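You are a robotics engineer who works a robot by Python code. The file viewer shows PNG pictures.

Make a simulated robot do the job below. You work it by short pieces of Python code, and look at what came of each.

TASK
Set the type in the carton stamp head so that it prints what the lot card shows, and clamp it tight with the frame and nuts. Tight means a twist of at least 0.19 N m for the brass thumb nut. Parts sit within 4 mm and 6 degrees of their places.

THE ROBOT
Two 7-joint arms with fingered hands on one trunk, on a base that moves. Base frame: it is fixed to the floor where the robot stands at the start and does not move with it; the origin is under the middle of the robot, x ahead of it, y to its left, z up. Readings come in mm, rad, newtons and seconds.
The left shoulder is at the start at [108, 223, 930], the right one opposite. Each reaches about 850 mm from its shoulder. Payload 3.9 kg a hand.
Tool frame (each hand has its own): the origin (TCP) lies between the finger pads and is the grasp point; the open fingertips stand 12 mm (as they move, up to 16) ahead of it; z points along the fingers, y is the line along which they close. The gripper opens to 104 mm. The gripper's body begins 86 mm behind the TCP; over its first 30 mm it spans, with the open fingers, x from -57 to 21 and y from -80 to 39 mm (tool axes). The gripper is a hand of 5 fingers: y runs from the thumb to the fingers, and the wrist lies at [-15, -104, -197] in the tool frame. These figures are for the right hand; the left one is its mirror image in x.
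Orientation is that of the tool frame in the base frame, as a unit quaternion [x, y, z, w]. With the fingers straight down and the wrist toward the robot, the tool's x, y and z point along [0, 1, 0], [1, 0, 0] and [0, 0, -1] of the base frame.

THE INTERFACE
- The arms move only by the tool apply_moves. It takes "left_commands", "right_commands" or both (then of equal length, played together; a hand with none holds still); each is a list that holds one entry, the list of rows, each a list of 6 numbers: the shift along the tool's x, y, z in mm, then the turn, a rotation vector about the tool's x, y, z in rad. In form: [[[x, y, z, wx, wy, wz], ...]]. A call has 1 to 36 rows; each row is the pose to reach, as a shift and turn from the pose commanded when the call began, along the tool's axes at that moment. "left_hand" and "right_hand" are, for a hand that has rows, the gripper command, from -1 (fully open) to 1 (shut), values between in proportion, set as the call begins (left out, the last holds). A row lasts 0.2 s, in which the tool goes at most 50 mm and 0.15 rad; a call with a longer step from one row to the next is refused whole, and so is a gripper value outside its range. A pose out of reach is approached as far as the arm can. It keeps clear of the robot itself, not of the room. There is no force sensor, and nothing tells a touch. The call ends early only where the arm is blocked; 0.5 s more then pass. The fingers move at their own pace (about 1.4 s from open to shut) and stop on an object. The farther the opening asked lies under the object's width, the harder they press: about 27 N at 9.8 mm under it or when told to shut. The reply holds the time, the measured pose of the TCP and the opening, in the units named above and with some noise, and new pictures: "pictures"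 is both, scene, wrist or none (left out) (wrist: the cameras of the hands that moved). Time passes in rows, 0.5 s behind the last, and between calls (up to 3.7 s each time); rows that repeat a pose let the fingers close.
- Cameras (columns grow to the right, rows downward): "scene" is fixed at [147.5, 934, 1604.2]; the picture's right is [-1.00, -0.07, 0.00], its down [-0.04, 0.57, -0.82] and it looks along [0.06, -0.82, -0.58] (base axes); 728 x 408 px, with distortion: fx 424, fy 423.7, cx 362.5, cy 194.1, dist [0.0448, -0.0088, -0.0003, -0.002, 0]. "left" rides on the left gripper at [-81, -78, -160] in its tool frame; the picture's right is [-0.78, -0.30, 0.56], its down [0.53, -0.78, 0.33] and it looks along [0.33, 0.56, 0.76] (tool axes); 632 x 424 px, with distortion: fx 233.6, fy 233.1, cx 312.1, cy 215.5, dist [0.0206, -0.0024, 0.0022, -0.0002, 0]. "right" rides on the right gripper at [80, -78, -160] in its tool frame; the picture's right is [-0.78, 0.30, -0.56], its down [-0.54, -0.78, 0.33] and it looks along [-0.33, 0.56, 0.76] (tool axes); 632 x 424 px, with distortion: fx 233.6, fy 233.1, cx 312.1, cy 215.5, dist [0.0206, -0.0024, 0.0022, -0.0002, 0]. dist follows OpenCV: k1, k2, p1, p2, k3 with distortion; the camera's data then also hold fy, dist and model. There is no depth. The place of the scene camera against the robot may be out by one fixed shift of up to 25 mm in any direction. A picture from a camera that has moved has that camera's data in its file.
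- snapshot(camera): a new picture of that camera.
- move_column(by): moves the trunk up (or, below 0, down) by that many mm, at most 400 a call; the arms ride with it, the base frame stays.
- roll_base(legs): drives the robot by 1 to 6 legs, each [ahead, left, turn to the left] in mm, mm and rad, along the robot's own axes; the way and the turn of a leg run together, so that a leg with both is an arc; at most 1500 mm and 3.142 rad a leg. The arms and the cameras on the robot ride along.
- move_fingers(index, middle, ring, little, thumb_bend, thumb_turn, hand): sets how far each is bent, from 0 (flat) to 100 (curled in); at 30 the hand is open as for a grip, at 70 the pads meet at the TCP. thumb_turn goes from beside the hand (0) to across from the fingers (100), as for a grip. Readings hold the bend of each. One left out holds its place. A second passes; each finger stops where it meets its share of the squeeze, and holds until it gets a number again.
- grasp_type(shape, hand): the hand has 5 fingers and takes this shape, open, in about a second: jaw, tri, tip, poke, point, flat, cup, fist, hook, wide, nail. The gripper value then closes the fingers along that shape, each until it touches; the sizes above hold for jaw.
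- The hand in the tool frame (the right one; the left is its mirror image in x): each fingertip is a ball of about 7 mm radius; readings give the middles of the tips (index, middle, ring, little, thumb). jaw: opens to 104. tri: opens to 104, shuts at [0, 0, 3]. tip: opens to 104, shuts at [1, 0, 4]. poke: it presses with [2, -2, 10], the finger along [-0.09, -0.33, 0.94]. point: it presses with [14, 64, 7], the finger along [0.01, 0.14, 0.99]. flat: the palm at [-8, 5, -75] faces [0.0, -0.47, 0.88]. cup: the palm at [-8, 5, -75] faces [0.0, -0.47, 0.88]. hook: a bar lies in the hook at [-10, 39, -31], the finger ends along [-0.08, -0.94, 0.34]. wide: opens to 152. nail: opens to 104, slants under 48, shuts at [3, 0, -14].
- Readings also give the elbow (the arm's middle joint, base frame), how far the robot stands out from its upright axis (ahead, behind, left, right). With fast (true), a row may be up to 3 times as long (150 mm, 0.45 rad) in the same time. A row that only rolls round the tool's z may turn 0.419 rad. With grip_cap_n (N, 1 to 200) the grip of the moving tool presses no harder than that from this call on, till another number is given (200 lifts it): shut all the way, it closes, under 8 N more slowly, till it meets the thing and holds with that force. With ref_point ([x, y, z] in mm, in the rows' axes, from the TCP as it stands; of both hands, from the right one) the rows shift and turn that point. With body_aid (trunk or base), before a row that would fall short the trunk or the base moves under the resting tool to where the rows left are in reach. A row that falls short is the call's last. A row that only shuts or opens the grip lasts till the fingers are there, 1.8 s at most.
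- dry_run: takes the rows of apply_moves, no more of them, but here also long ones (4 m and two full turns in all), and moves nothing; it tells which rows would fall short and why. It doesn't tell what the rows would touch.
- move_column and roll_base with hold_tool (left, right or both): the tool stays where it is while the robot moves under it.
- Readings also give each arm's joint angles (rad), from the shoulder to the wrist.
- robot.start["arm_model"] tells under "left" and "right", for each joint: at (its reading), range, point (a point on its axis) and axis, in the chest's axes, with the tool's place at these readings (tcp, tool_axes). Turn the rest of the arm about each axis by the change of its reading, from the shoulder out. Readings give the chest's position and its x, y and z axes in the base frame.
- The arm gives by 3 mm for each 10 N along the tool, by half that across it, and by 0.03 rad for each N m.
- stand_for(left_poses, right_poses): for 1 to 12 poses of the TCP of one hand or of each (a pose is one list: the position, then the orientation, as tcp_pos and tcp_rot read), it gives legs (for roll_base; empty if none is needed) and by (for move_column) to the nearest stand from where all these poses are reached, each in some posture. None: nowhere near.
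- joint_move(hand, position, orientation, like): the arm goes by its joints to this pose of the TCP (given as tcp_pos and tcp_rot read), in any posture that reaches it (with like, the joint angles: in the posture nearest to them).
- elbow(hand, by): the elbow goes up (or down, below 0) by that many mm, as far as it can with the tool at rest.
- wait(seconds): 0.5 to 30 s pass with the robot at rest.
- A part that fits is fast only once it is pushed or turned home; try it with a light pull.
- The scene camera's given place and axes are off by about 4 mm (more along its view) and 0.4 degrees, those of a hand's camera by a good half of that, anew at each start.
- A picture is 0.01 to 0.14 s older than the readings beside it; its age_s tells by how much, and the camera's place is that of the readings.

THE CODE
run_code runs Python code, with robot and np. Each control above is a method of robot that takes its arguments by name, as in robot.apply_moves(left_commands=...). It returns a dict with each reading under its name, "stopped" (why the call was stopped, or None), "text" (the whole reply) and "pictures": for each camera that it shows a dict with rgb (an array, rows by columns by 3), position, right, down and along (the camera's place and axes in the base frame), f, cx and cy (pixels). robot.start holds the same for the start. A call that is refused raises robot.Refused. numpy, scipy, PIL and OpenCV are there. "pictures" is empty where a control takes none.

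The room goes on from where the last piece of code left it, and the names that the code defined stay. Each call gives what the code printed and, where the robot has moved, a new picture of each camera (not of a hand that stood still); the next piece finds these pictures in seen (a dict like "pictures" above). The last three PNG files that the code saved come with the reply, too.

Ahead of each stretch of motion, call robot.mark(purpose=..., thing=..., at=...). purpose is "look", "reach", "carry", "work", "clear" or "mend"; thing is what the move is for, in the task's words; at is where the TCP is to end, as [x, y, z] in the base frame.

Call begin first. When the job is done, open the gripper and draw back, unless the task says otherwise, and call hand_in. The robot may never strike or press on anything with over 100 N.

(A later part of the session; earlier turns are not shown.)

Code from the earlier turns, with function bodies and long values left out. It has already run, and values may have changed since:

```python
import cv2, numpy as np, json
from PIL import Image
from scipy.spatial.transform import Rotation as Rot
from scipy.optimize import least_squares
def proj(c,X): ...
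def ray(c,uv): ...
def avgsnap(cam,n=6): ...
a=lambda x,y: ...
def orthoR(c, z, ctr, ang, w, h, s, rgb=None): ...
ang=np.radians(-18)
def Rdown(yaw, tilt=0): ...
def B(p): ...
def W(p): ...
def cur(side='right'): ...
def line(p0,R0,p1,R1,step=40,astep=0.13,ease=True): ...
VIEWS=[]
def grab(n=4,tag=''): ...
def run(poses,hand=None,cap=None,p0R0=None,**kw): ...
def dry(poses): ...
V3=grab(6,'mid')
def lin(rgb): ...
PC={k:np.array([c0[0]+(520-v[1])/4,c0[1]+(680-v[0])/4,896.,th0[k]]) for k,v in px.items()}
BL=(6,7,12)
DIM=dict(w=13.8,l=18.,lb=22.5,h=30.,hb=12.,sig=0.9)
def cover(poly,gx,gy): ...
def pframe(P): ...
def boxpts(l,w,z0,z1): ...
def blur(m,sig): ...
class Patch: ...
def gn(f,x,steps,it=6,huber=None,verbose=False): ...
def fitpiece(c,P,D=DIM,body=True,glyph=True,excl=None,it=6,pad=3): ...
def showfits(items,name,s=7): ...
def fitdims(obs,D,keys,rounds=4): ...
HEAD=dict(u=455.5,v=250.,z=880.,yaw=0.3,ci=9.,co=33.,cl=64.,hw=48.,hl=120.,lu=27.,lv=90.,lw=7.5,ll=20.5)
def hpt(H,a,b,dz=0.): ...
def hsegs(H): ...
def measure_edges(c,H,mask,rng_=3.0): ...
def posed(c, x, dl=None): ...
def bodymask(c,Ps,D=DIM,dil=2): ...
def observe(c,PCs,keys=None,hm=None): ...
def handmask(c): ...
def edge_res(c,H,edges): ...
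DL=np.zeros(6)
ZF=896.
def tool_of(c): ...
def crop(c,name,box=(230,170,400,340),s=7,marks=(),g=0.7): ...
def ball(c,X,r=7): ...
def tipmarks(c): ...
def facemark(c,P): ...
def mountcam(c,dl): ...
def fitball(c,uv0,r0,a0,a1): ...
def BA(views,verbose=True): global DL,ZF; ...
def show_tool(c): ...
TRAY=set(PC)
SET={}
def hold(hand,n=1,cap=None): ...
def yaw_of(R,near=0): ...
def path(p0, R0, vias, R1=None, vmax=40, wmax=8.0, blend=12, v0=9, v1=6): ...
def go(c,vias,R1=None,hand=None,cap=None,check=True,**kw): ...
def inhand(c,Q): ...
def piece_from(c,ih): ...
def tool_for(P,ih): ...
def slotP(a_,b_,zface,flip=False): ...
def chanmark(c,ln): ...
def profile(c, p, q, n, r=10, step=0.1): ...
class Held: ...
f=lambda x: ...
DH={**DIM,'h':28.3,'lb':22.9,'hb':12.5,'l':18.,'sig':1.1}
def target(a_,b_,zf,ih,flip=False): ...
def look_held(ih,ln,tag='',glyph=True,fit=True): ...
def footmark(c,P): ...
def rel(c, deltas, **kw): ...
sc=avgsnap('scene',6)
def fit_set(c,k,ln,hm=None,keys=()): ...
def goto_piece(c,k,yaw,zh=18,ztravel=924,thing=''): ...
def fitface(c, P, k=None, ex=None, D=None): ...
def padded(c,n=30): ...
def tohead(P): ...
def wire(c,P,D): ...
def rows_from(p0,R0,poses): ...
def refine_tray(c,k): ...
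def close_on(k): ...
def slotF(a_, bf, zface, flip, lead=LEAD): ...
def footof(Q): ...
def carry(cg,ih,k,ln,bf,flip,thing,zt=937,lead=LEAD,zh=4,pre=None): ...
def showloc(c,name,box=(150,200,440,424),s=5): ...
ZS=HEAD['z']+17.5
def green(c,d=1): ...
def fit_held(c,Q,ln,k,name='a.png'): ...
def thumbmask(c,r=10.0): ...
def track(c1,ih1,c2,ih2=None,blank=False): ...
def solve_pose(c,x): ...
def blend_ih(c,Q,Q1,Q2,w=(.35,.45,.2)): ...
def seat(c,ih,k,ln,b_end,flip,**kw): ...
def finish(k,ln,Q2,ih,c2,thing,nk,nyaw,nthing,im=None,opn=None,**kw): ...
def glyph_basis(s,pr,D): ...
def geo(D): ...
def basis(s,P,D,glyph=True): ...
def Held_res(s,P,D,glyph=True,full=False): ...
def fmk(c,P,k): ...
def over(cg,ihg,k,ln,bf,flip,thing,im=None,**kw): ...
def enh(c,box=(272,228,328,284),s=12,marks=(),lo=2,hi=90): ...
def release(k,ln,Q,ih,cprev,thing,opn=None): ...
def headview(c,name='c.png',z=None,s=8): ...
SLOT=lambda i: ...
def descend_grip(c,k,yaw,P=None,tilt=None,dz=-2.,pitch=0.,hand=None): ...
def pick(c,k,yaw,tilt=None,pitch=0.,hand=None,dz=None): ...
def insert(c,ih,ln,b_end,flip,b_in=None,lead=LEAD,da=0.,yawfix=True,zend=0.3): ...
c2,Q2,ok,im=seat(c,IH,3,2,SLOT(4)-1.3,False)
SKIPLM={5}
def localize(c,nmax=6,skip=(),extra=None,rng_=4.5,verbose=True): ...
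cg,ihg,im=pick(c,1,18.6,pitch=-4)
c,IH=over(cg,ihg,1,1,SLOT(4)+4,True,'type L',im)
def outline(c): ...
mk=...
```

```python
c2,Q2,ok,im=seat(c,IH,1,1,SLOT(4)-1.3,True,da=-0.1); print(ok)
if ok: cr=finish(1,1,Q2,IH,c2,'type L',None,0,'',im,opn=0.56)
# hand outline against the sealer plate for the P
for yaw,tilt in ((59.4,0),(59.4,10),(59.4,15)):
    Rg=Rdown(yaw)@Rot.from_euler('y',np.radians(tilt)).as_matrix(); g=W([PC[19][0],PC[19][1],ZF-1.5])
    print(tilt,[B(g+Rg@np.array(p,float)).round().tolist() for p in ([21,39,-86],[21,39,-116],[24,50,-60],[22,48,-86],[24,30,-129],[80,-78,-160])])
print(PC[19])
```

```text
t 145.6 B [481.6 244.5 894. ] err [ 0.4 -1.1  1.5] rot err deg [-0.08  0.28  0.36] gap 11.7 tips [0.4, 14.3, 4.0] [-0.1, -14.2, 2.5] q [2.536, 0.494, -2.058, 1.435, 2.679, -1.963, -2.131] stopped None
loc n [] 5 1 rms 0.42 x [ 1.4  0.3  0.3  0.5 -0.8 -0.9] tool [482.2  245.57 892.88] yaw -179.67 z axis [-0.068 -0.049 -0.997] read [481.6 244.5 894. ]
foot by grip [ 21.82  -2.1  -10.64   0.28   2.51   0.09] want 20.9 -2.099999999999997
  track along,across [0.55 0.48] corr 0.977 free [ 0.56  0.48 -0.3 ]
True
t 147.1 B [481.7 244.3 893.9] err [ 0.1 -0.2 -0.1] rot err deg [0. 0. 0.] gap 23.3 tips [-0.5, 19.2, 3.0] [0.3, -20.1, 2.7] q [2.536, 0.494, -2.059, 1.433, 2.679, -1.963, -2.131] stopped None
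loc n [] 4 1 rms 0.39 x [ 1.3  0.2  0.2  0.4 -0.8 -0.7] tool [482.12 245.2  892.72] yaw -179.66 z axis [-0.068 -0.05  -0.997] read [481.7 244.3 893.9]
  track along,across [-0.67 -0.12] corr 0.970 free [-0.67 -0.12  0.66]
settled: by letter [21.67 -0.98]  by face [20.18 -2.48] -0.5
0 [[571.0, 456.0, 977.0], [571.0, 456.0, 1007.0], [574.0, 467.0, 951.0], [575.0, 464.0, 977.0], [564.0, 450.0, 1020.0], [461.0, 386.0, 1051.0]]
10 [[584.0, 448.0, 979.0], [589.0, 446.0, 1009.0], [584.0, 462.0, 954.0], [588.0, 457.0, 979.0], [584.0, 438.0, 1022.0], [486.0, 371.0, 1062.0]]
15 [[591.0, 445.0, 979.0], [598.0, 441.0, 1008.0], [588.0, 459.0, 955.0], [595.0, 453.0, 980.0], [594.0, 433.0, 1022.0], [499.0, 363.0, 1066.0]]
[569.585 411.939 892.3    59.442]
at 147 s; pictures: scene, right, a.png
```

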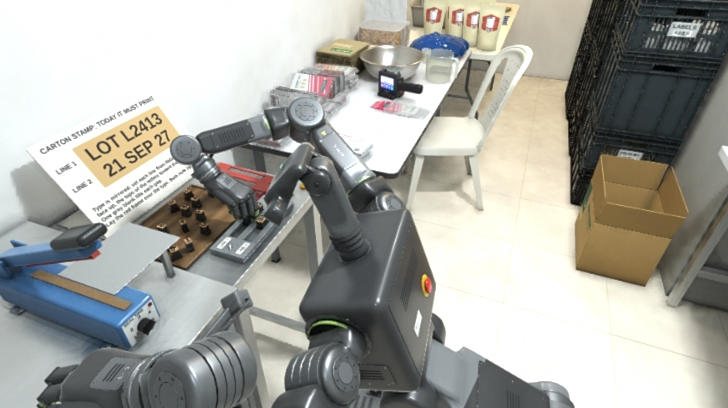

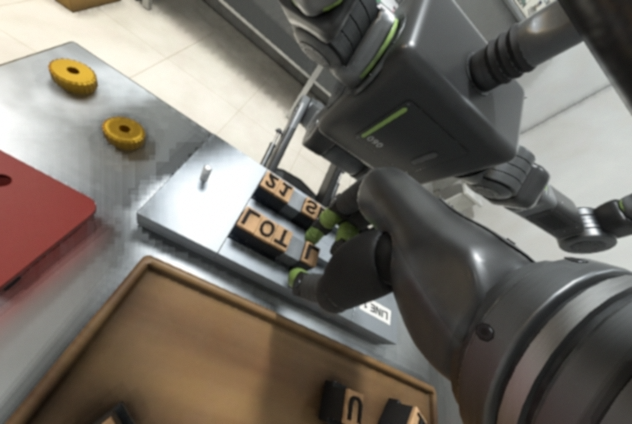

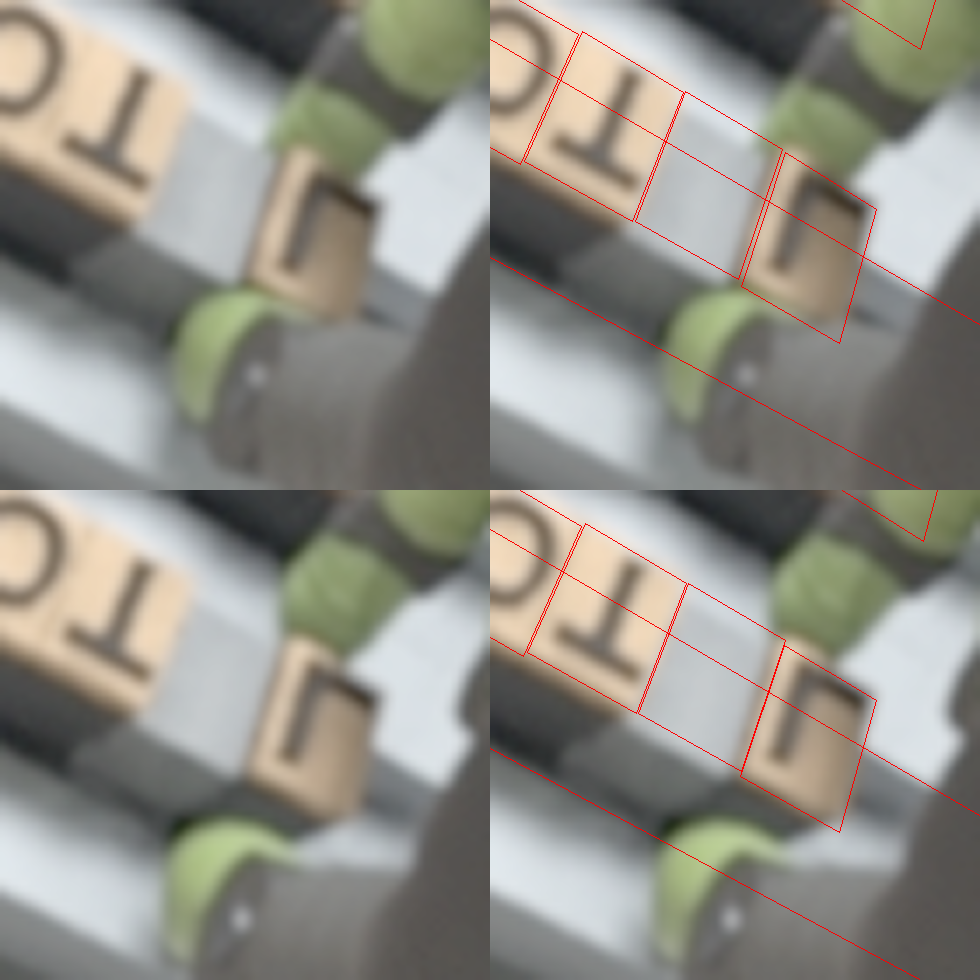

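```python
SET[1]=slotP(21.2,SLOT(4),ZS,True)
# scene camera offset from the head's corners
scn=avgsnap('scene',8)
S=dict(scn); obsS=[(a(953,848),hpt(HEAD,48,120)),(a(1115,893),hpt(HEAD,-48,120)),(a(833,943),W([523,436,868])),(a(800,788),W([494,451,982])),(a(1178,603),W([523,147,868]))]
s=least_squares(lambda x:np.r_[np.concatenate([proj(posed(scn,x),X)-u for u,X in obsS])/.5,x/np.array([15,15,15,7,7,7])],np.zeros(6)); XS=s.x; print(XS,s.fun[:10].round(1))
tags={v['tag']:v for v in VIEWS}; v=tags['seated']; Sc=posed(sc,XS); tp_,tR_=v['tp'],v['tR']
print('tips',(proj(Sc,tp_+tR_@v['tips'][0])-[220,140])*12+6,(proj(Sc,tp_+tR_@v['tips'][4])-[220,140])*12+6)
for px_ in [(378,765),(345,735),(312,690),(278,640),(262,570),(243,490),(270,425),(350,355)]:
    d=tR_.T@ray(Sc,np.array(px_)/12+[220,140]-.46); o=tR_.T@(Sc['position']-tp_)
    print(px_,[(o+d*(x-o[0])/d[0]).round().tolist() for x in (0,10,20)])
# the hand camera's own view of the index side
cm=mountcam({k:V3[k] for k in ('f','fy','cx','cy','dist')},DL)
for px_ in [(316,219),(328,202),(345,190),(360,178),(372,169),(385,167),(400,169)]:
    d=ray(cm,np.array(px_,float)); o=cm['position']; print(px_,[(o+d*(x-o[0])/d[0]).round().tolist() for x in (5,12,20)])
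```

```text
[ 18.824  14.519 -10.942   1.324  -1.732  -2.078] [-0.9 -2.2  0.7 -0.5 -0.4 -0.7 -0.3  2.1  1.   1.3]
tips [421.892 783.226] [519.102 817.068]
(378, 765) [[0.0, 25.0, 1.0], [10.0, 16.0, -8.0], [20.0, 7.0, -18.0]]
(345, 735) [[0.0, 33.0, -5.0], [10.0, 24.0, -14.0], [20.0, 15.0, -24.0]]
(312, 690) [[0.0, 40.0, -16.0], [10.0, 31.0, -25.0], [20.0, 22.0, -34.0]]
(278, 640) [[0.0, 47.0, -28.0], [10.0, 38.0, -37.0], [20.0, 29.0, -46.0]]
(262, 570) [[0.0, 48.0, -47.0], [10.0, 39.0, -56.0], [20.0, 30.0, -64.0]]
(243, 490) [[0.0, 49.0, -68.0], [10.0, 40.0, -77.0], [20.0, 31.0, -85.0]]
(270, 425) [[0.0, 38.0, -88.0], [10.0, 29.0, -97.0], [20.0, 20.0, -105.0]]
(350, 355) [[0.0, 13.0, -113.0], [10.0, 4.0, -121.0], [20.0, -5.0, -129.0]]
(316, 219) [[5.0, 34.0, -2.0], [12.0, 23.0, -17.0], [20.0, 11.0, -34.0]]
(328, 202) [[5.0, 48.0, -13.0], [12.0, 36.0, -27.0], [20.0, 22.0, -43.0]]
(345, 190) [[5.0, 50.0, -35.0], [12.0, 38.0, -47.0], [20.0, 24.0, -60.0]]
(360, 178) [[5.0, 54.0, -52.0], [12.0, 41.0, -62.0], [20.0, 27.0, -73.0]]
(372, 169) [[5.0, 56.0, -63.0], [12.0, 43.0, -72.0], [20.0, 28.0, -83.0]]
(385, 167) [[5.0, 48.0, -77.0], [12.0, 36.0, -84.0], [20.0, 22.0, -93.0]]
(400, 169) [[5.0, 37.0, -90.0], [12.0, 26.0, -96.0], [20.0, 13.0, -104.0]]
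at 147 s; pictures: none, as the robot has not moved
```

```python
def Rgrip(yaw,tilt=0,pitch=0): return Rdown(yaw)@Rot.from_euler('y',np.radians(tilt)).as_matrix()@Rot.from_euler('x',np.radians(pitch)).as_matrix()
def vmax_hand(p,R,zlo=972,zhi=986):
    best=-1e9
    for A_,B_,r_ in (([0,20,4],[12,32,-30],9),([12,32,-30],[12,31,-75],11),([12,30,-75],[10,15,-105],12),([-45,30,-70],[12,31,-75],11)):
        for t in np.linspace(0,1,30):
            X=B(p+R@(np.array(A_)*(1-t)+np.array(B_)*t)); dz=max(0,zlo-X[2],X[2]-zhi)
            if dz<r_: best=max(best,X[1]+np.sqrt(r_**2-dz**2))
    return round(best,1)
P=PC[19]
for tilt,pitch in ((8,-8),(12,-6)):
    Rg=Rgrip(59.4,tilt,pitch); g=W([P[0],P[1],ZF-1.8-3.4])-Rg@np.array([0,.7,3.4])
    print(tilt,pitch,[vmax_hand(g+[0,0,dz],Rg) for dz in (0,10,20,33,46)])
    o,Rp=pframe(P); ih=(Rg.T@(o-g),Rg.T@Rp); tp_,tR_=tool_for(slotF(-21,SLOT(5)-1,HEAD['z']+DH['h']-11,False),ih)
    s0=B(cr['tp']); e=B(g)
    ps=path(cr['tp'],cr['tR'],[(s0[0],s0[1],924,180),(e[0],e[1]-12,924,59.4),(e[0],e[1],910,59.4)],Rg,blend=[(10,25),(25,6)])
    print(len(ps),max(vmax_hand(*q) for q in ps))
    ps=ps[1::2]+[(g,Rg),(g+[0,0,45],Rg),(tp_+[0,0,45],tR_),(tp_,tR_)]
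    print(robot.dry_run(right_commands=[rows_from(cr['tp'],cr['tR'],ps)])['text'].split('\n')[0])
```

```text
8 -8 [np.float64(439.6), np.float64(441.5), np.float64(443.7), np.float64(446.4), np.float64(449.0)]
21 443.6
every row is in reach
12 -6 [np.float64(438.9), np.float64(441.0), np.float64(443.2), np.float64(446.1), np.float64(448.8)]
21 443.1
every row is in reach
at 147 s; pictures: scene
```

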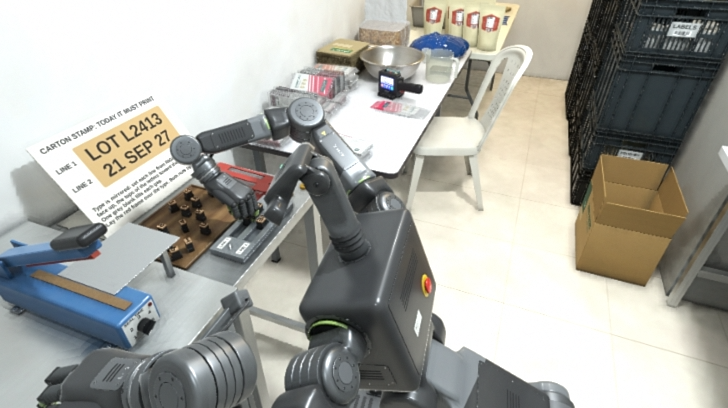

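```python
c=goto_piece(cr,5,82.,thing='type 2'); Q=refine_tray(c,5)
crop(c,'b.png',box=(180,150,400,330),s=5,marks=tipmarks(c)+[facemark(c,PC[5])])
Image.fromarray(orthoR(c,ZF+1,W([660,220,0]),ang,160,160,6)).save('c.png')
```

```text
t 151.3 B [704.6 201.7 910.9] err [-2.5 -0.7  0.6] rot err deg [-0.12  0.1  -0.13] gap 23.0 tips [-0.5, 19.2, 3.0] [0.3, -20.1, 2.7] q [2.334, 0.567, -1.817, 0.771, 2.398, -1.497, -1.072] stopped None
18 rows
loc n [17, 11, 16, 10, 4] 10 3 rms 1.26 x [ 1.8 -1.2 -0.6 -1.   1.  -2.3] tool [705.3  201.24 910.52] yaw 81.94 z axis [-0.002 -0.004 -1.   ] read [704.6 201.7 910.9]
piece 5 [707.18 205.66 892.3   81.51] was [707.22 203.61 892.3   82.32] e 0.039
at 151 s; pictures: scene, right, b.png, c.png
```

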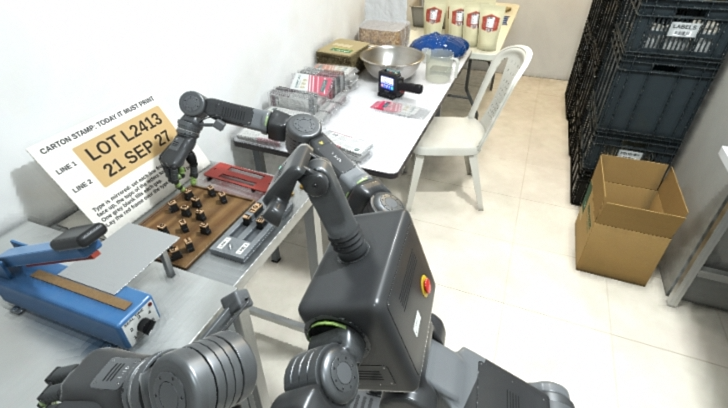

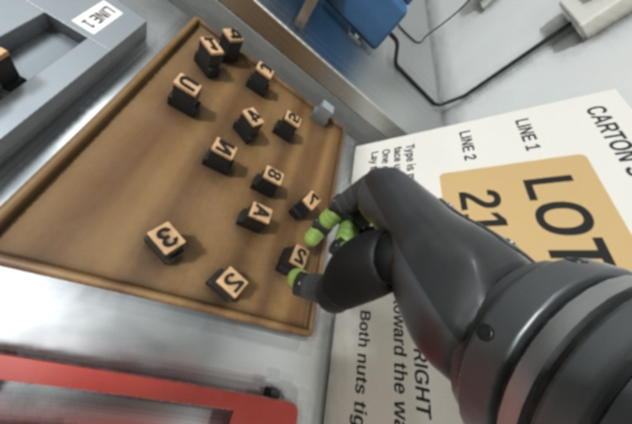

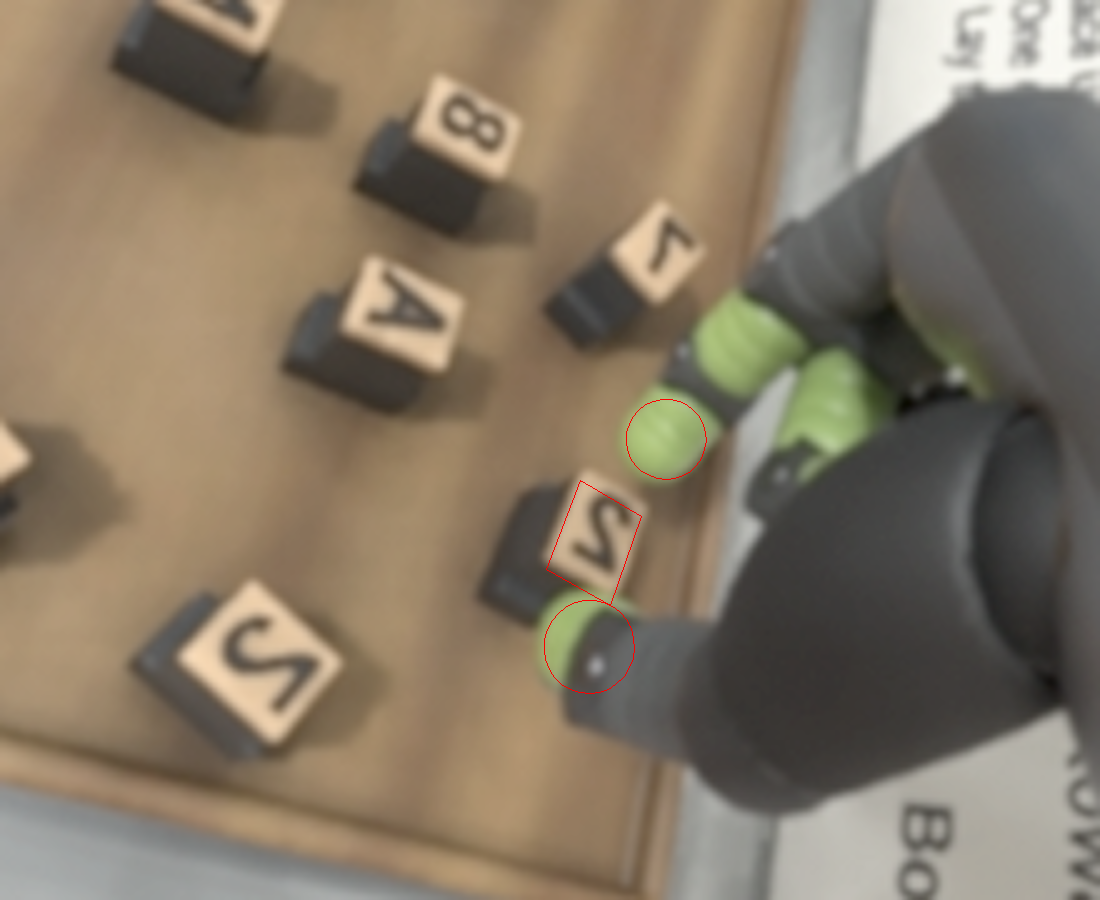

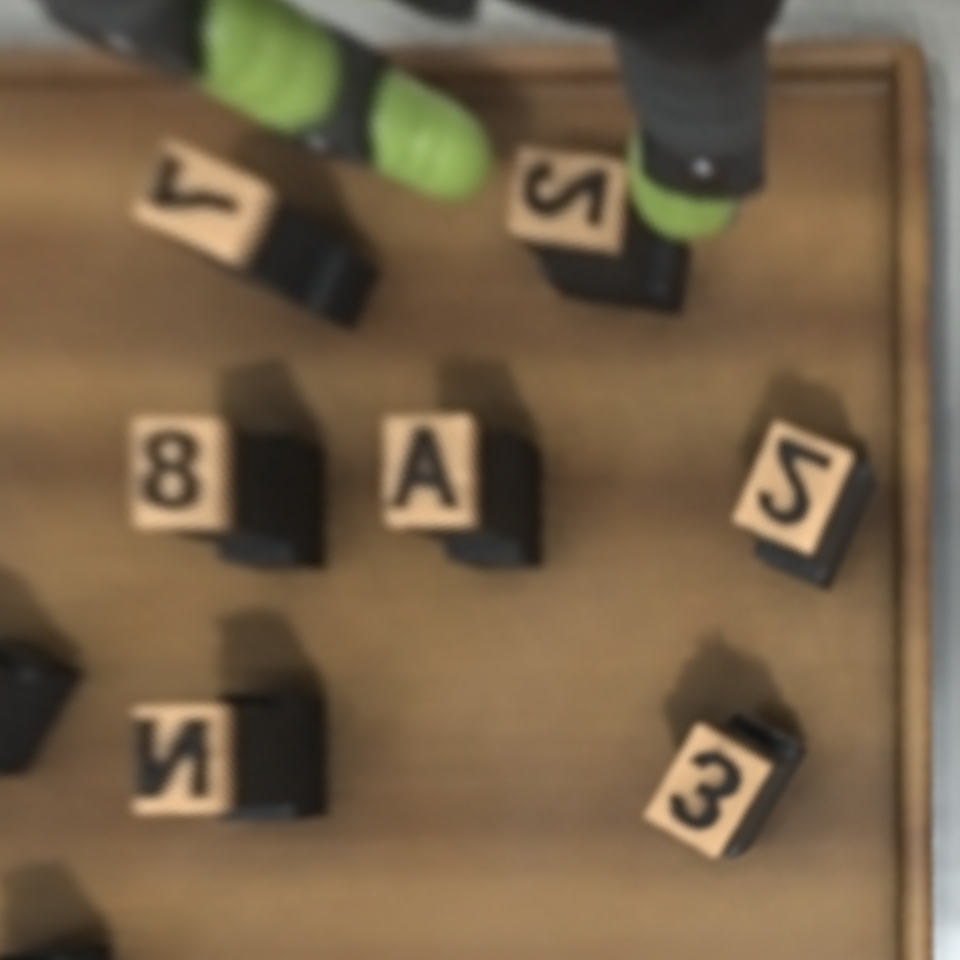

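```python
PC[5][:]=[707.15,205.6,ZF,81.7]
cg,ihg,im=pick(c,5,81.7)
c,IH=over(cg,ihg,5,1,SLOT(5)+4,False,'type 2',im)
```

```text
piece 5 [707.18 205.67 892.3   81.52] was [707.15 205.6  892.3   81.7 ] e 0.038
t 152.3 B [707.6 206.7 891.8] err [0.5 1.7 1. ] rot err deg [ 0.34  0.03 -0.05] gap 23.0 tips [-0.5, 19.2, 3.0] [0.3, -20.1, 2.7] q [2.3, 0.59, -1.806, 0.82, 2.386, -1.443, -1.063] stopped None
loc n [11, 16, 10, 4] 5 1 rms 0.75 x [ 0.2 -1.7  0.1  0.1 -0.9 -3.1] tool [707.59 204.22 891.11] yaw 81.33 z axis [ 0.002  0.008 -1.   ] read [707.6 206.7 891.8]
off target (tool axes) [-0.62 -0.64 -0.31]
piece 5 [706.87 205.37 892.3   81.26] was [707.15 205.6  892.3   81.7 ] e 0.050
t 153.7 B [707.4 206.9 891.3] err [-0.2  0.3 -0.5] rot err deg [0. 0. 0.] gap 14.7 tips [0.2, 14.3, 3.5] [0.1, -14.5, 2.5] q [2.299, 0.59, -1.806, 0.822, 2.386, -1.442, -1.063] stopped None
loc n [13, 11, 16, 10, 4] 5 1 rms 0.82 x [-0.2 -1.8  0.2  0.3 -2.2 -3.5] tool [707.36 204.24 890.85] yaw 81.35 z axis [ 0.003  0.009 -1.   ] read [707.4 206.9 891.3]
  track along,across [ 0.6  -0.22] corr 0.983 free [ 0.57 -0.21  1.97]
in hand [ 0.31  1.81 -1.44]
t 157.6 B [478.  266.4 908.8] err [-1.   0.9 -0.1] rot err deg [-0.24  0.34  0.36] gap 14.3 tips [0.2, 14.3, 3.5] [0.1, -14.5, 2.5] q [2.595, 0.787, -1.644, 2.229, 1.545, -1.623, 1.503] stopped None
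17 rows
loc n [20, 21, 15, 14, 16] 22 10 rms 0.63 x [-0.   0.2  0.  -1.3  0.2 -0.8] tool [477.43 266.36 908.78] yaw 0.39 z axis [ 0.003 -0.051 -0.999] read [478.  266.4 908.8]
foot by grip [19.31 17.93  3.85  0.42  2.82  0.36] want [21.   17.25  4.03  0.    2.5  -0.01]
  track along,across [-0.08  0.34] corr 0.955 free [-0.04  0.33 -2.51]
foot tracked [19.23 18.27  3.84  0.42  2.82  0.36]
foot fit3 [18.71 18.04  3.84 -0.44  2.82  0.4 ] e 0.0249  fit5 [18.28 18.01  3.86  0.03  3.13  1.81] e 0.0240
foot used [18.8  18.17  3.84  0.16  2.82  0.37]
at 158 s; pictures: scene, right, a.png
```

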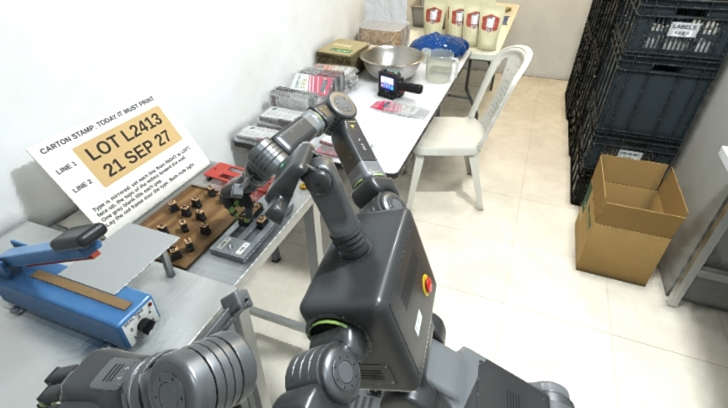

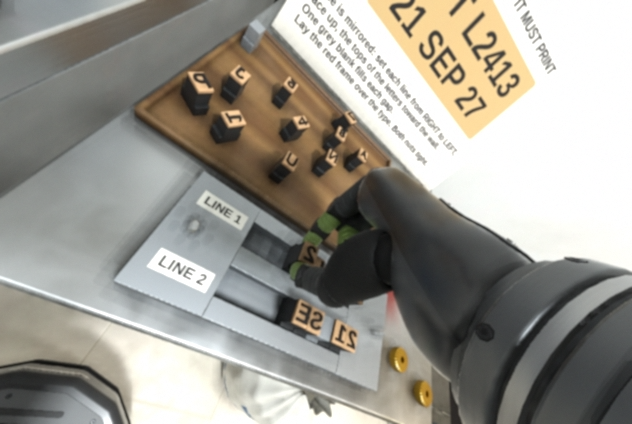

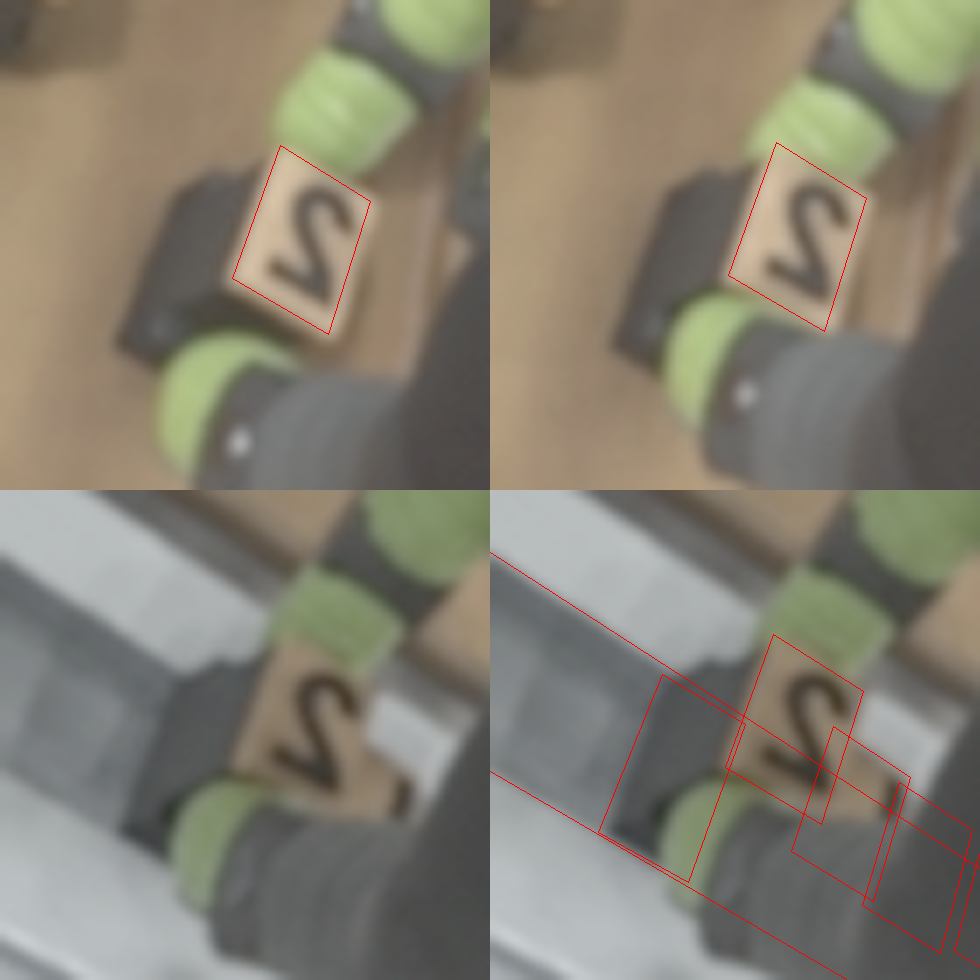

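```python
c2,Q2,ok,im=seat(c,IH,5,1,SLOT(5)-1.3,False); print(ok)
if ok:
    cr=finish(5,1,Q2,IH,c2,'type 2',None,0,'',im); s0=B(cr['tp'])
    for k,yaw in ((14,149.5),(17,150.),(13,154.6)):
        for pitch in (0,5):
            P=PC[k]; ps=path(cr['tp'],cr['tR'],[(s0[0],s0[1],924,0),(P[0],P[1],924,yaw),(P[0],P[1],890,yaw),],Rgrip(yaw,0,pitch),blend=[(10,25),(25,6)])
            ps+=[(W([P[0],P[1],937]),Rgrip(yaw,0,pitch))]
            print(k,pitch,len(ps),robot.dry_run(right_commands=[rows_from(cr['tp'],cr['tR'],ps)])['text'].split('\n')[0])
```

```text
t 159.2 B [480.1 259.6 894.1] err [ 0.6 -0.4  0.1] rot err deg [-0.01 -0.12  0.11] gap 14.3 tips [0.2, 14.3, 3.5] [0.1, -14.5, 2.5] q [2.569, 0.817, -1.66, 2.262, 1.501, -1.607, 1.511] stopped None
loc n [20, 21, 15, 14, 16] 22 10 rms 0.71 x [ 0.   1.5  0.  -1.6 -0.  -0.8] tool [479.88 259.99 894.93] yaw 0.4 z axis [ 0.01  -0.047 -0.999] read [480.1 259.6 894.1]
foot by grip [ 21.41  11.89 -10.01   0.16   2.61  -0.02] want 21.0 11.95
  track along,across [-0.   -0.18] corr 0.983 free [-0.01 -0.19  0.64]
True
t 160.7 B [480.3 259.7 894.1] err [0.3 0.2 0. ] rot err deg [-0.16 -0.03 -0.  ] gap 25.0 tips [-0.6, 19.6, 3.9] [-0.2, -19.8, 3.1] q [2.569, 0.817, -1.66, 2.262, 1.501, -1.607, 1.511] stopped None
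loc n [20, 21, 15, 14, 16] 22 10 rms 0.70 x [ 0.1  1.4  0.1 -1.6 -0.3 -0.5] tool [480.12 260.11 894.97] yaw 0.43 z axis [ 0.01  -0.048 -0.999] read [480.3 259.7 894.1]
  track along,across [0.23 0.38] corr 0.921 free [ 0.27  0.36 -1.46]
settled: by letter [21.23 13.26]  by face [21.55 13.27] 0.8
14 0 26 right hand would fall short: row 23, 26 (row 23: joint 5, 6 at its end (1 is at the shoulder); short by 12.0 mm and 0.052 rad; no clear posture reaches the last pose from here; it does with the base 100.0 mm ahead and 0.0 to the left; it does with the tool turned by [-0.401, -0.349, 0.0] rad about the base axes; with body_aid the robot looks for a place from which the rows are in reach)
14 5 26 right hand would fall short: row 26 (row 26: joint 5, 6 at its end (1 is at the shoulder); short by 8.0 mm and 0.0 rad; no clear posture reaches the last pose from here; it does with the base 100.0 mm ahead and 0.0 to the left; it does with the tool turned by [-0.017, -0.262, 0.017] rad about the base axes; with body_aid the robot looks for a place from which the rows are in reach)
17 0 26 right hand would fall short: row 26 (row 26: joint 5, 6 at its end (1 is at the shoulder); short by 24.0 mm and 0.0 rad; no clear posture reaches the last pose from here; it does with the base 100.0 mm ahead and 0.0 to the left; it does with the tool turned by [-0.192, -0.175, 0.0] rad about the base axes; with body_aid the robot looks for a place from which the rows are in reach)
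17 5 26 every row is in reach
13 0 27 right hand would fall short: row 21, 22, 23, 24, 25, 26, 27 (row 21: joint 5, 6 at its end (1 is at the shoulder); short by 11.0 mm and 0.14 rad; no clear posture reaches the last pose from here; it does with the base 100.0 mm ahead and 0.0 to the left; it does with the tool turned by [-0.367, -0.384, 0.0] rad about the base axes; with body_aid the robot looks for a place from which the rows are in reach)
13 5 27 right hand would fall short: row 21, 22, 23, 24, 25, 26, 27 (row 21: joint 5, 6 at its end (1 is at the shoulder); short by 5.0 mm and 0.052 rad; no clear posture reaches the last pose from here; it does with the base 100.0 mm ahead and 0.0 to the left; it does with the tool turned by [-0.367, -0.384, 0.0] rad about the base axes; with body_aid the robot looks for a place from which the rows are in reach)
at 161 s; pictures: scene, right, a.png
```

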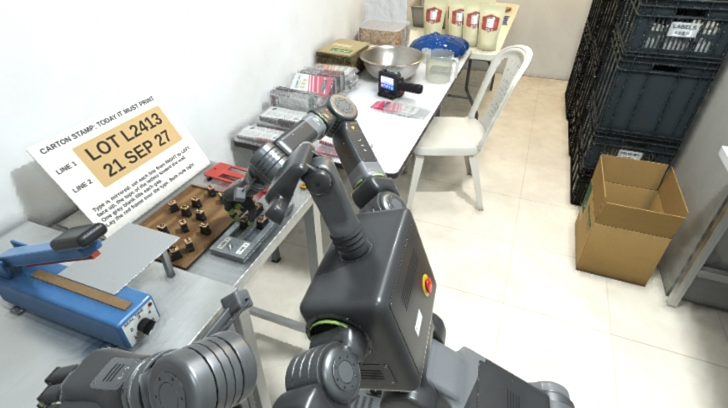

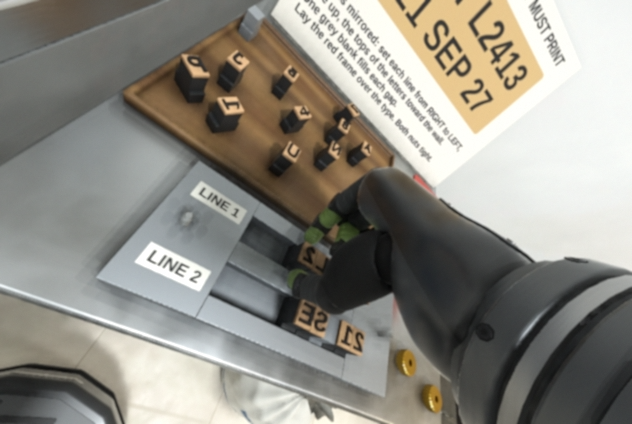

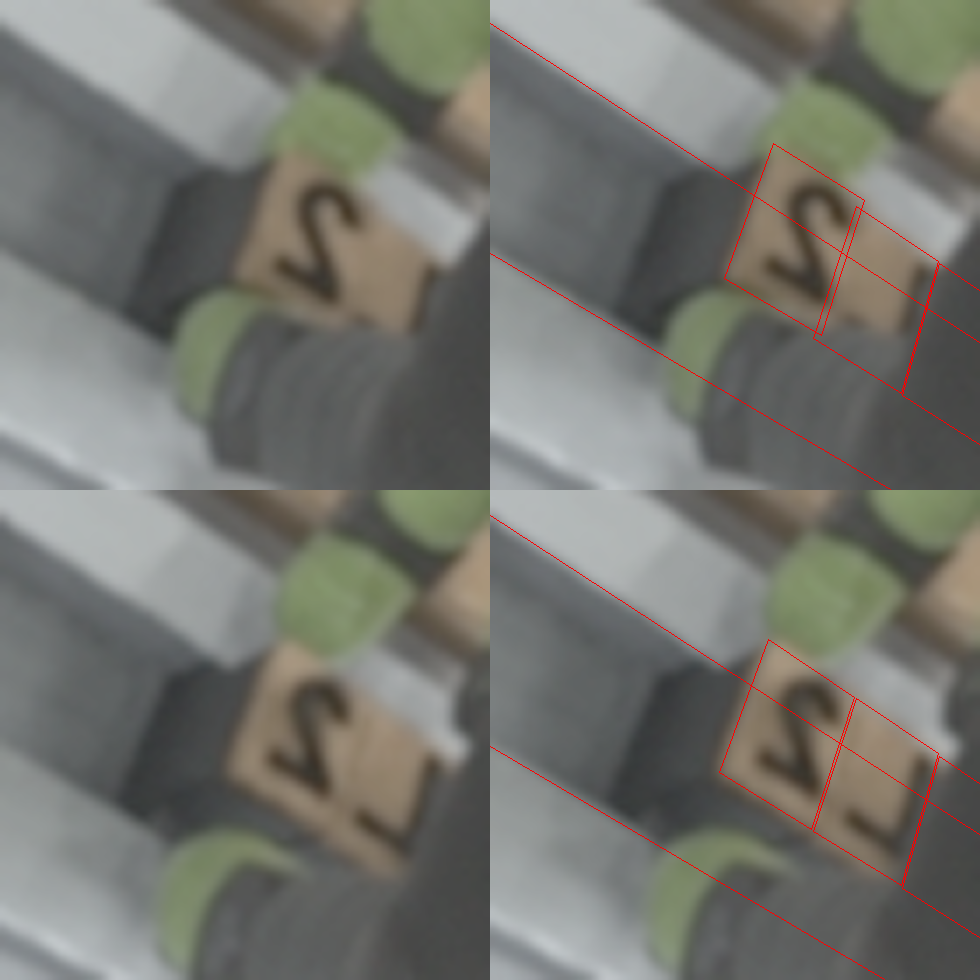

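```python
SET[5]=slotP(21.3,SLOT(5),ZS); PC[14][3]=-30.5
c=goto_piece(cr,14,-30.5,thing='type 4')
cg,ihg,im=pick(c,14,-30.5)
c,IH=over(cg,ihg,14,1,SLOT(6)+4,True,'type 4',im)
mk=[e[1][None] for e in c['edges']]+[chanmark(c,1),chanmark(c,2),outline(c)]+[fmk(c,P,j) for j,P in SET.items()]+[fmk(c,PC[k],k) for k in (21,20)]
crop(c,'b.png',box=(120,130,420,424),s=4,marks=mk)
```

```text
t 163.3 B [622.9 323.2 910.2] err [ 0.9 -0.2 -0.1] rot err deg [-0.02 -0.16 -0.17] gap 25.3 tips [1.7, 19.8, 3.3] [-0.2, -19.8, 3.1] q [2.478, 0.382, -1.778, 1.56, 1.443, -1.716, 1.73] stopped None
10 rows
loc n [15, 20, 9, 7, 21, 4] 4 0 rms 0.61 x [ 0.5  0.6 -0.4 -2.4  1.  -3.1] tool [623.26 322.67 909.46] yaw -30.6 z axis [ 0.002 -0.003 -1.   ] read [622.9 323.2 910.2]
piece 14 [623.15 323.17 892.3  -32.  ] was [623.06 322.81 892.3  -30.5 ] e 0.014
t 164.5 B [623.6 323.  892.7] err [ 1.1 -0.3  1.9] rot err deg [ 0.41  0.04 -0.03] gap 25.3 tips [1.7, 19.8, 3.3] [-0.2, -19.8, 3.1] q [2.468, 0.386, -1.817, 1.59, 1.447, -1.674, 1.768] stopped None
loc n [15, 20, 9, 7, 21, 4] 2 0 rms 0.70 x [-0.2  1.6 -1.1 -1.5  0.8 -1. ] tool [622.75 324.04 891.24] yaw -30.58 z axis [-0.004  0.004 -1.   ] read [623.6 323.  892.7]
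off target (tool axes) [ 0.72 -0.14 -0.44]
piece 14 [623.83 323.67 892.3  -30.23] was [623.06 322.81 892.3  -30.5 ] e 0.025
t 165.8 B [623.8 322.8 892.6] err [ 0.2 -0.3 -0.1] rot err deg [0. 0. 0.] gap 12.9 tips [0.5, 14.1, 4.1] [0.1, -13.4, 3.3] q [2.468, 0.386, -1.817, 1.59, 1.445, -1.674, 1.766] stopped None
loc n [20, 9, 7, 21, 4] 2 0 rms 0.74 x [-0.5  1.6 -1.  -1.5  0.2 -0.6] tool [622.82 323.77 891.29] yaw -30.55 z axis [-0.003  0.004 -1.   ] read [623.8 322.8 892.6]
  track along,across [ 0.53 -0.12] corr 0.979 free [ 0.52 -0.12  0.58]
in hand [-0.17  1.31 -1.02]
t 173.0 B [482.1 279.5 909.8] err [ 0.2 -0.3  0.4] rot err deg [-0.03 -0.04 -0.09] gap 12.0 tips [0.5, 14.1, 4.1] [0.1, -13.4, 3.3] q [2.471, 0.463, -1.848, 1.419, 2.606, -1.972, -1.976] stopped None
33 rows
loc n [21] 6 0 rms 0.54 x [ 1.7  0.4 -1.3 -0.1 -1.6  0.6] tool [482.06 279.6  908.07] yaw -179.65 z axis [ 0.012 -0.045 -0.999] read [482.1 279.5 909.8]
foot by grip [21.26 31.16  2.71  0.07  2.45 -0.37] want [21.   31.3   4.03  0.    2.5  -0.01]
  track along,across [-0.21 -0.08] corr 0.835 free [-0.37 -0.15  5.55]
foot tracked [21.46 31.24  2.71  0.07  2.45 -0.37]
foot fit3 [22.26 31.39  2.71  0.87  2.44 -0.41] e 0.0624  fit5 [22.91 31.5   2.73 -0.47  1.89 -2.98] e 0.0559
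foot used [22.11 31.31  2.71  0.31  2.45 -0.38]
at 173 s; pictures: scene, right, a.png, b.png
```

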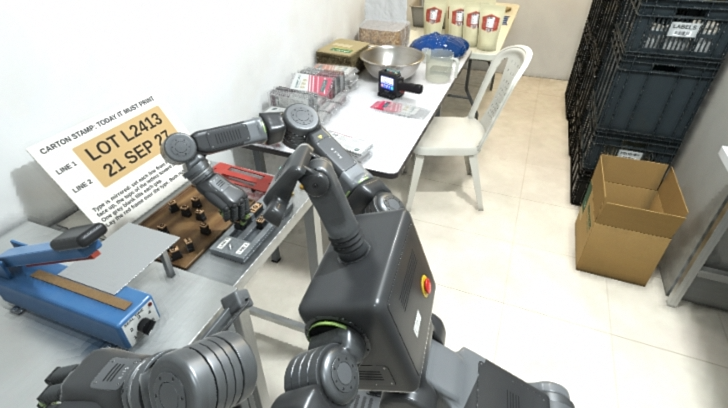

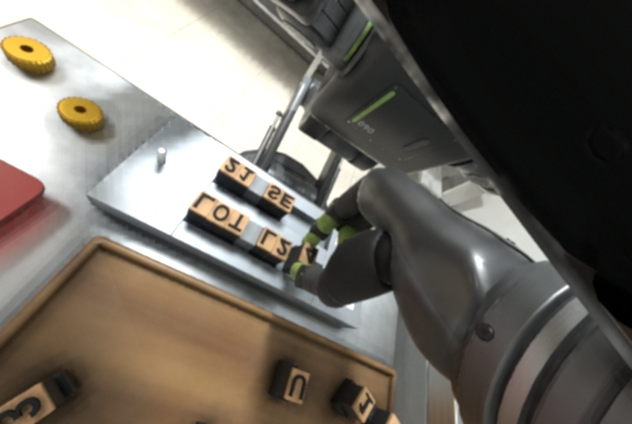

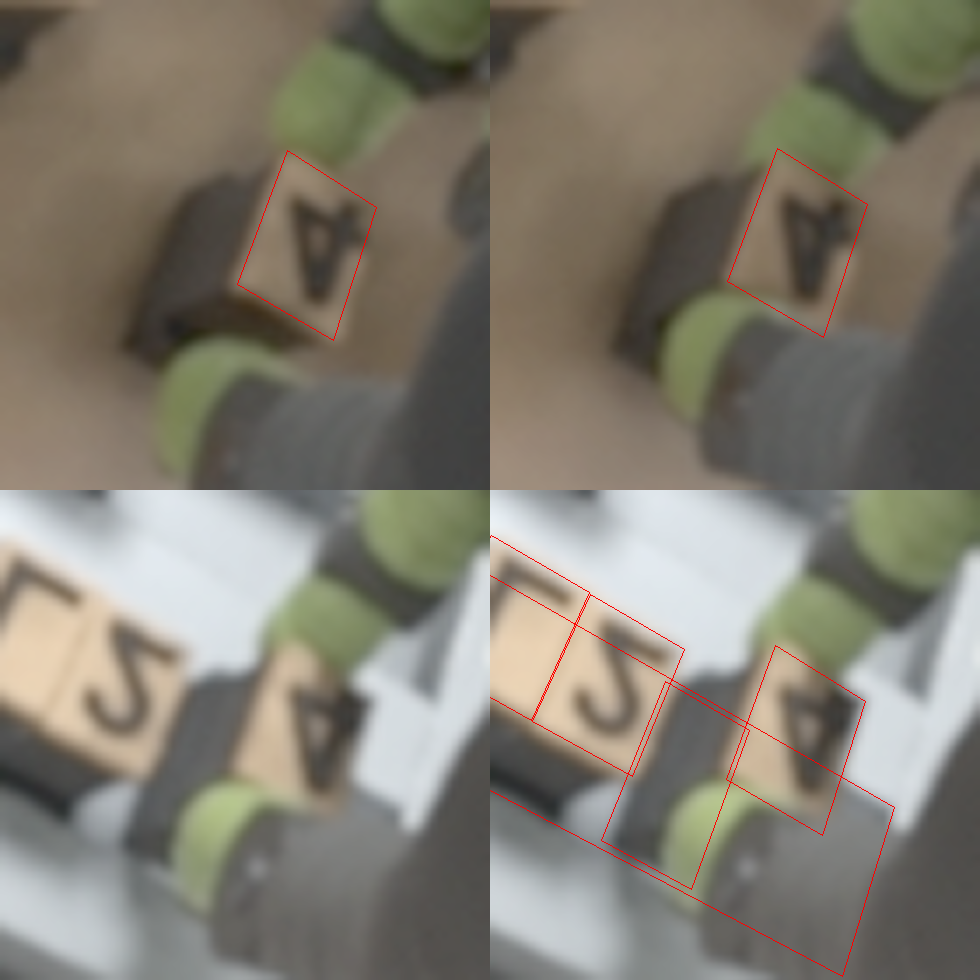

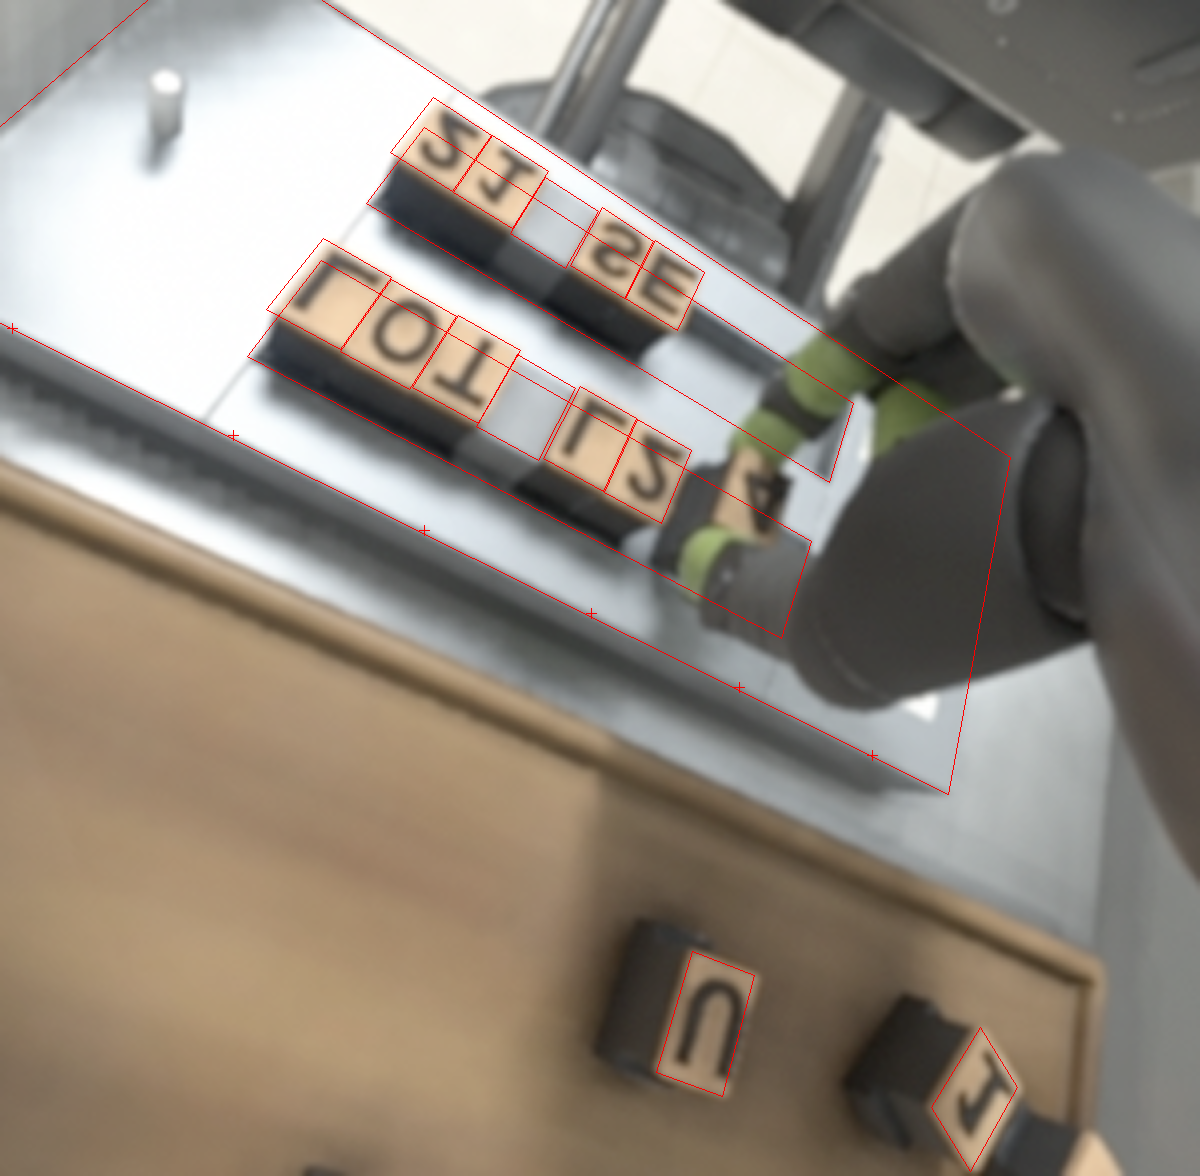

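```python
c2,Q2,ok,im=seat(c,IH,14,1,SLOT(6)-1.2,True,da=0.15); print(ok)
if ok: c=finish(14,1,Q2,IH,c2,'type 4',20,-30.7,'type 1',im)
```

```text
t 174.7 B [480.9 274.  895.8] err [-0.4 -0.4  1.4] rot err deg [ 0.45  0.03 -0.17] gap 12.0 tips [0.5, 14.1, 4.1] [0.1, -13.4, 3.3] q [2.445, 0.49, -1.845, 1.452, 2.587, -1.946, -1.972] stopped None
loc n [21] 5 0 rms 0.49 x [ 1.6  0.9 -0.2  0.3 -1.3 -0.6] tool [481.32 275.29 894.16] yaw 179.85 z axis [ 0.006 -0.039 -0.999] read [480.9 274.  895.8]
foot by grip [ 21.19  27.18 -11.21  -0.18   2.11  -0.04] want 21.15 26.100000000000012
  track along,across [ 0.03 -0.08] corr 0.970 free [-0.   -0.12  1.6 ]
True
t 176.5 B [480.8 274.  895.6] err [-0.1 -0.  -0.2] rot err deg [0. 0. 0.] gap 23.3 tips [-0.2, 19.9, 4.8] [0.1, -21.0, 2.9] q [2.445, 0.49, -1.845, 1.454, 2.587, -1.946, -1.972] stopped None
loc n [21] 3 0 rms 0.48 x [ 1.6  0.6  0.1  0.6 -1.2  0.3] tool [481.26 274.95 894.26] yaw 179.9 z axis [ 0.005 -0.039 -0.999] read [480.8 274.  895.6]
  track along,across [-0.81  0.04] corr 0.901 free [-0.74  0.11 -4.2 ]
settled: by letter [21.81 28.14]  by face [20.49 25.2 ] 1.6
t 183.3 B [558.7 375.6 910.4] err [-1.1 -0.6  0.1] rot err deg [-0.47  0.21 -0.19] gap 23.3 tips [-0.2, 19.9, 4.8] [0.1, -21.0, 2.9] q [2.66, 0.232, -1.904, 1.655, 1.674, -1.648, 1.925] stopped None
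32 rows
loc n [9, 4, 19] 10 5 rms 0.92 x [ 0.6  0.9 -0.5  1.1 -1.5  0.6] tool [559.42 375.96 910.44] yaw -30.82 z axis [-0.003 -0.005 -1.   ] read [558.7 375.6 910.4]
piece 20 [560.97 375.66 892.3  -29.27] was [560.83 375.56 892.3  -30.94] e 0.021
at 183 s; pictures: scene, right, a.png, b.png
```

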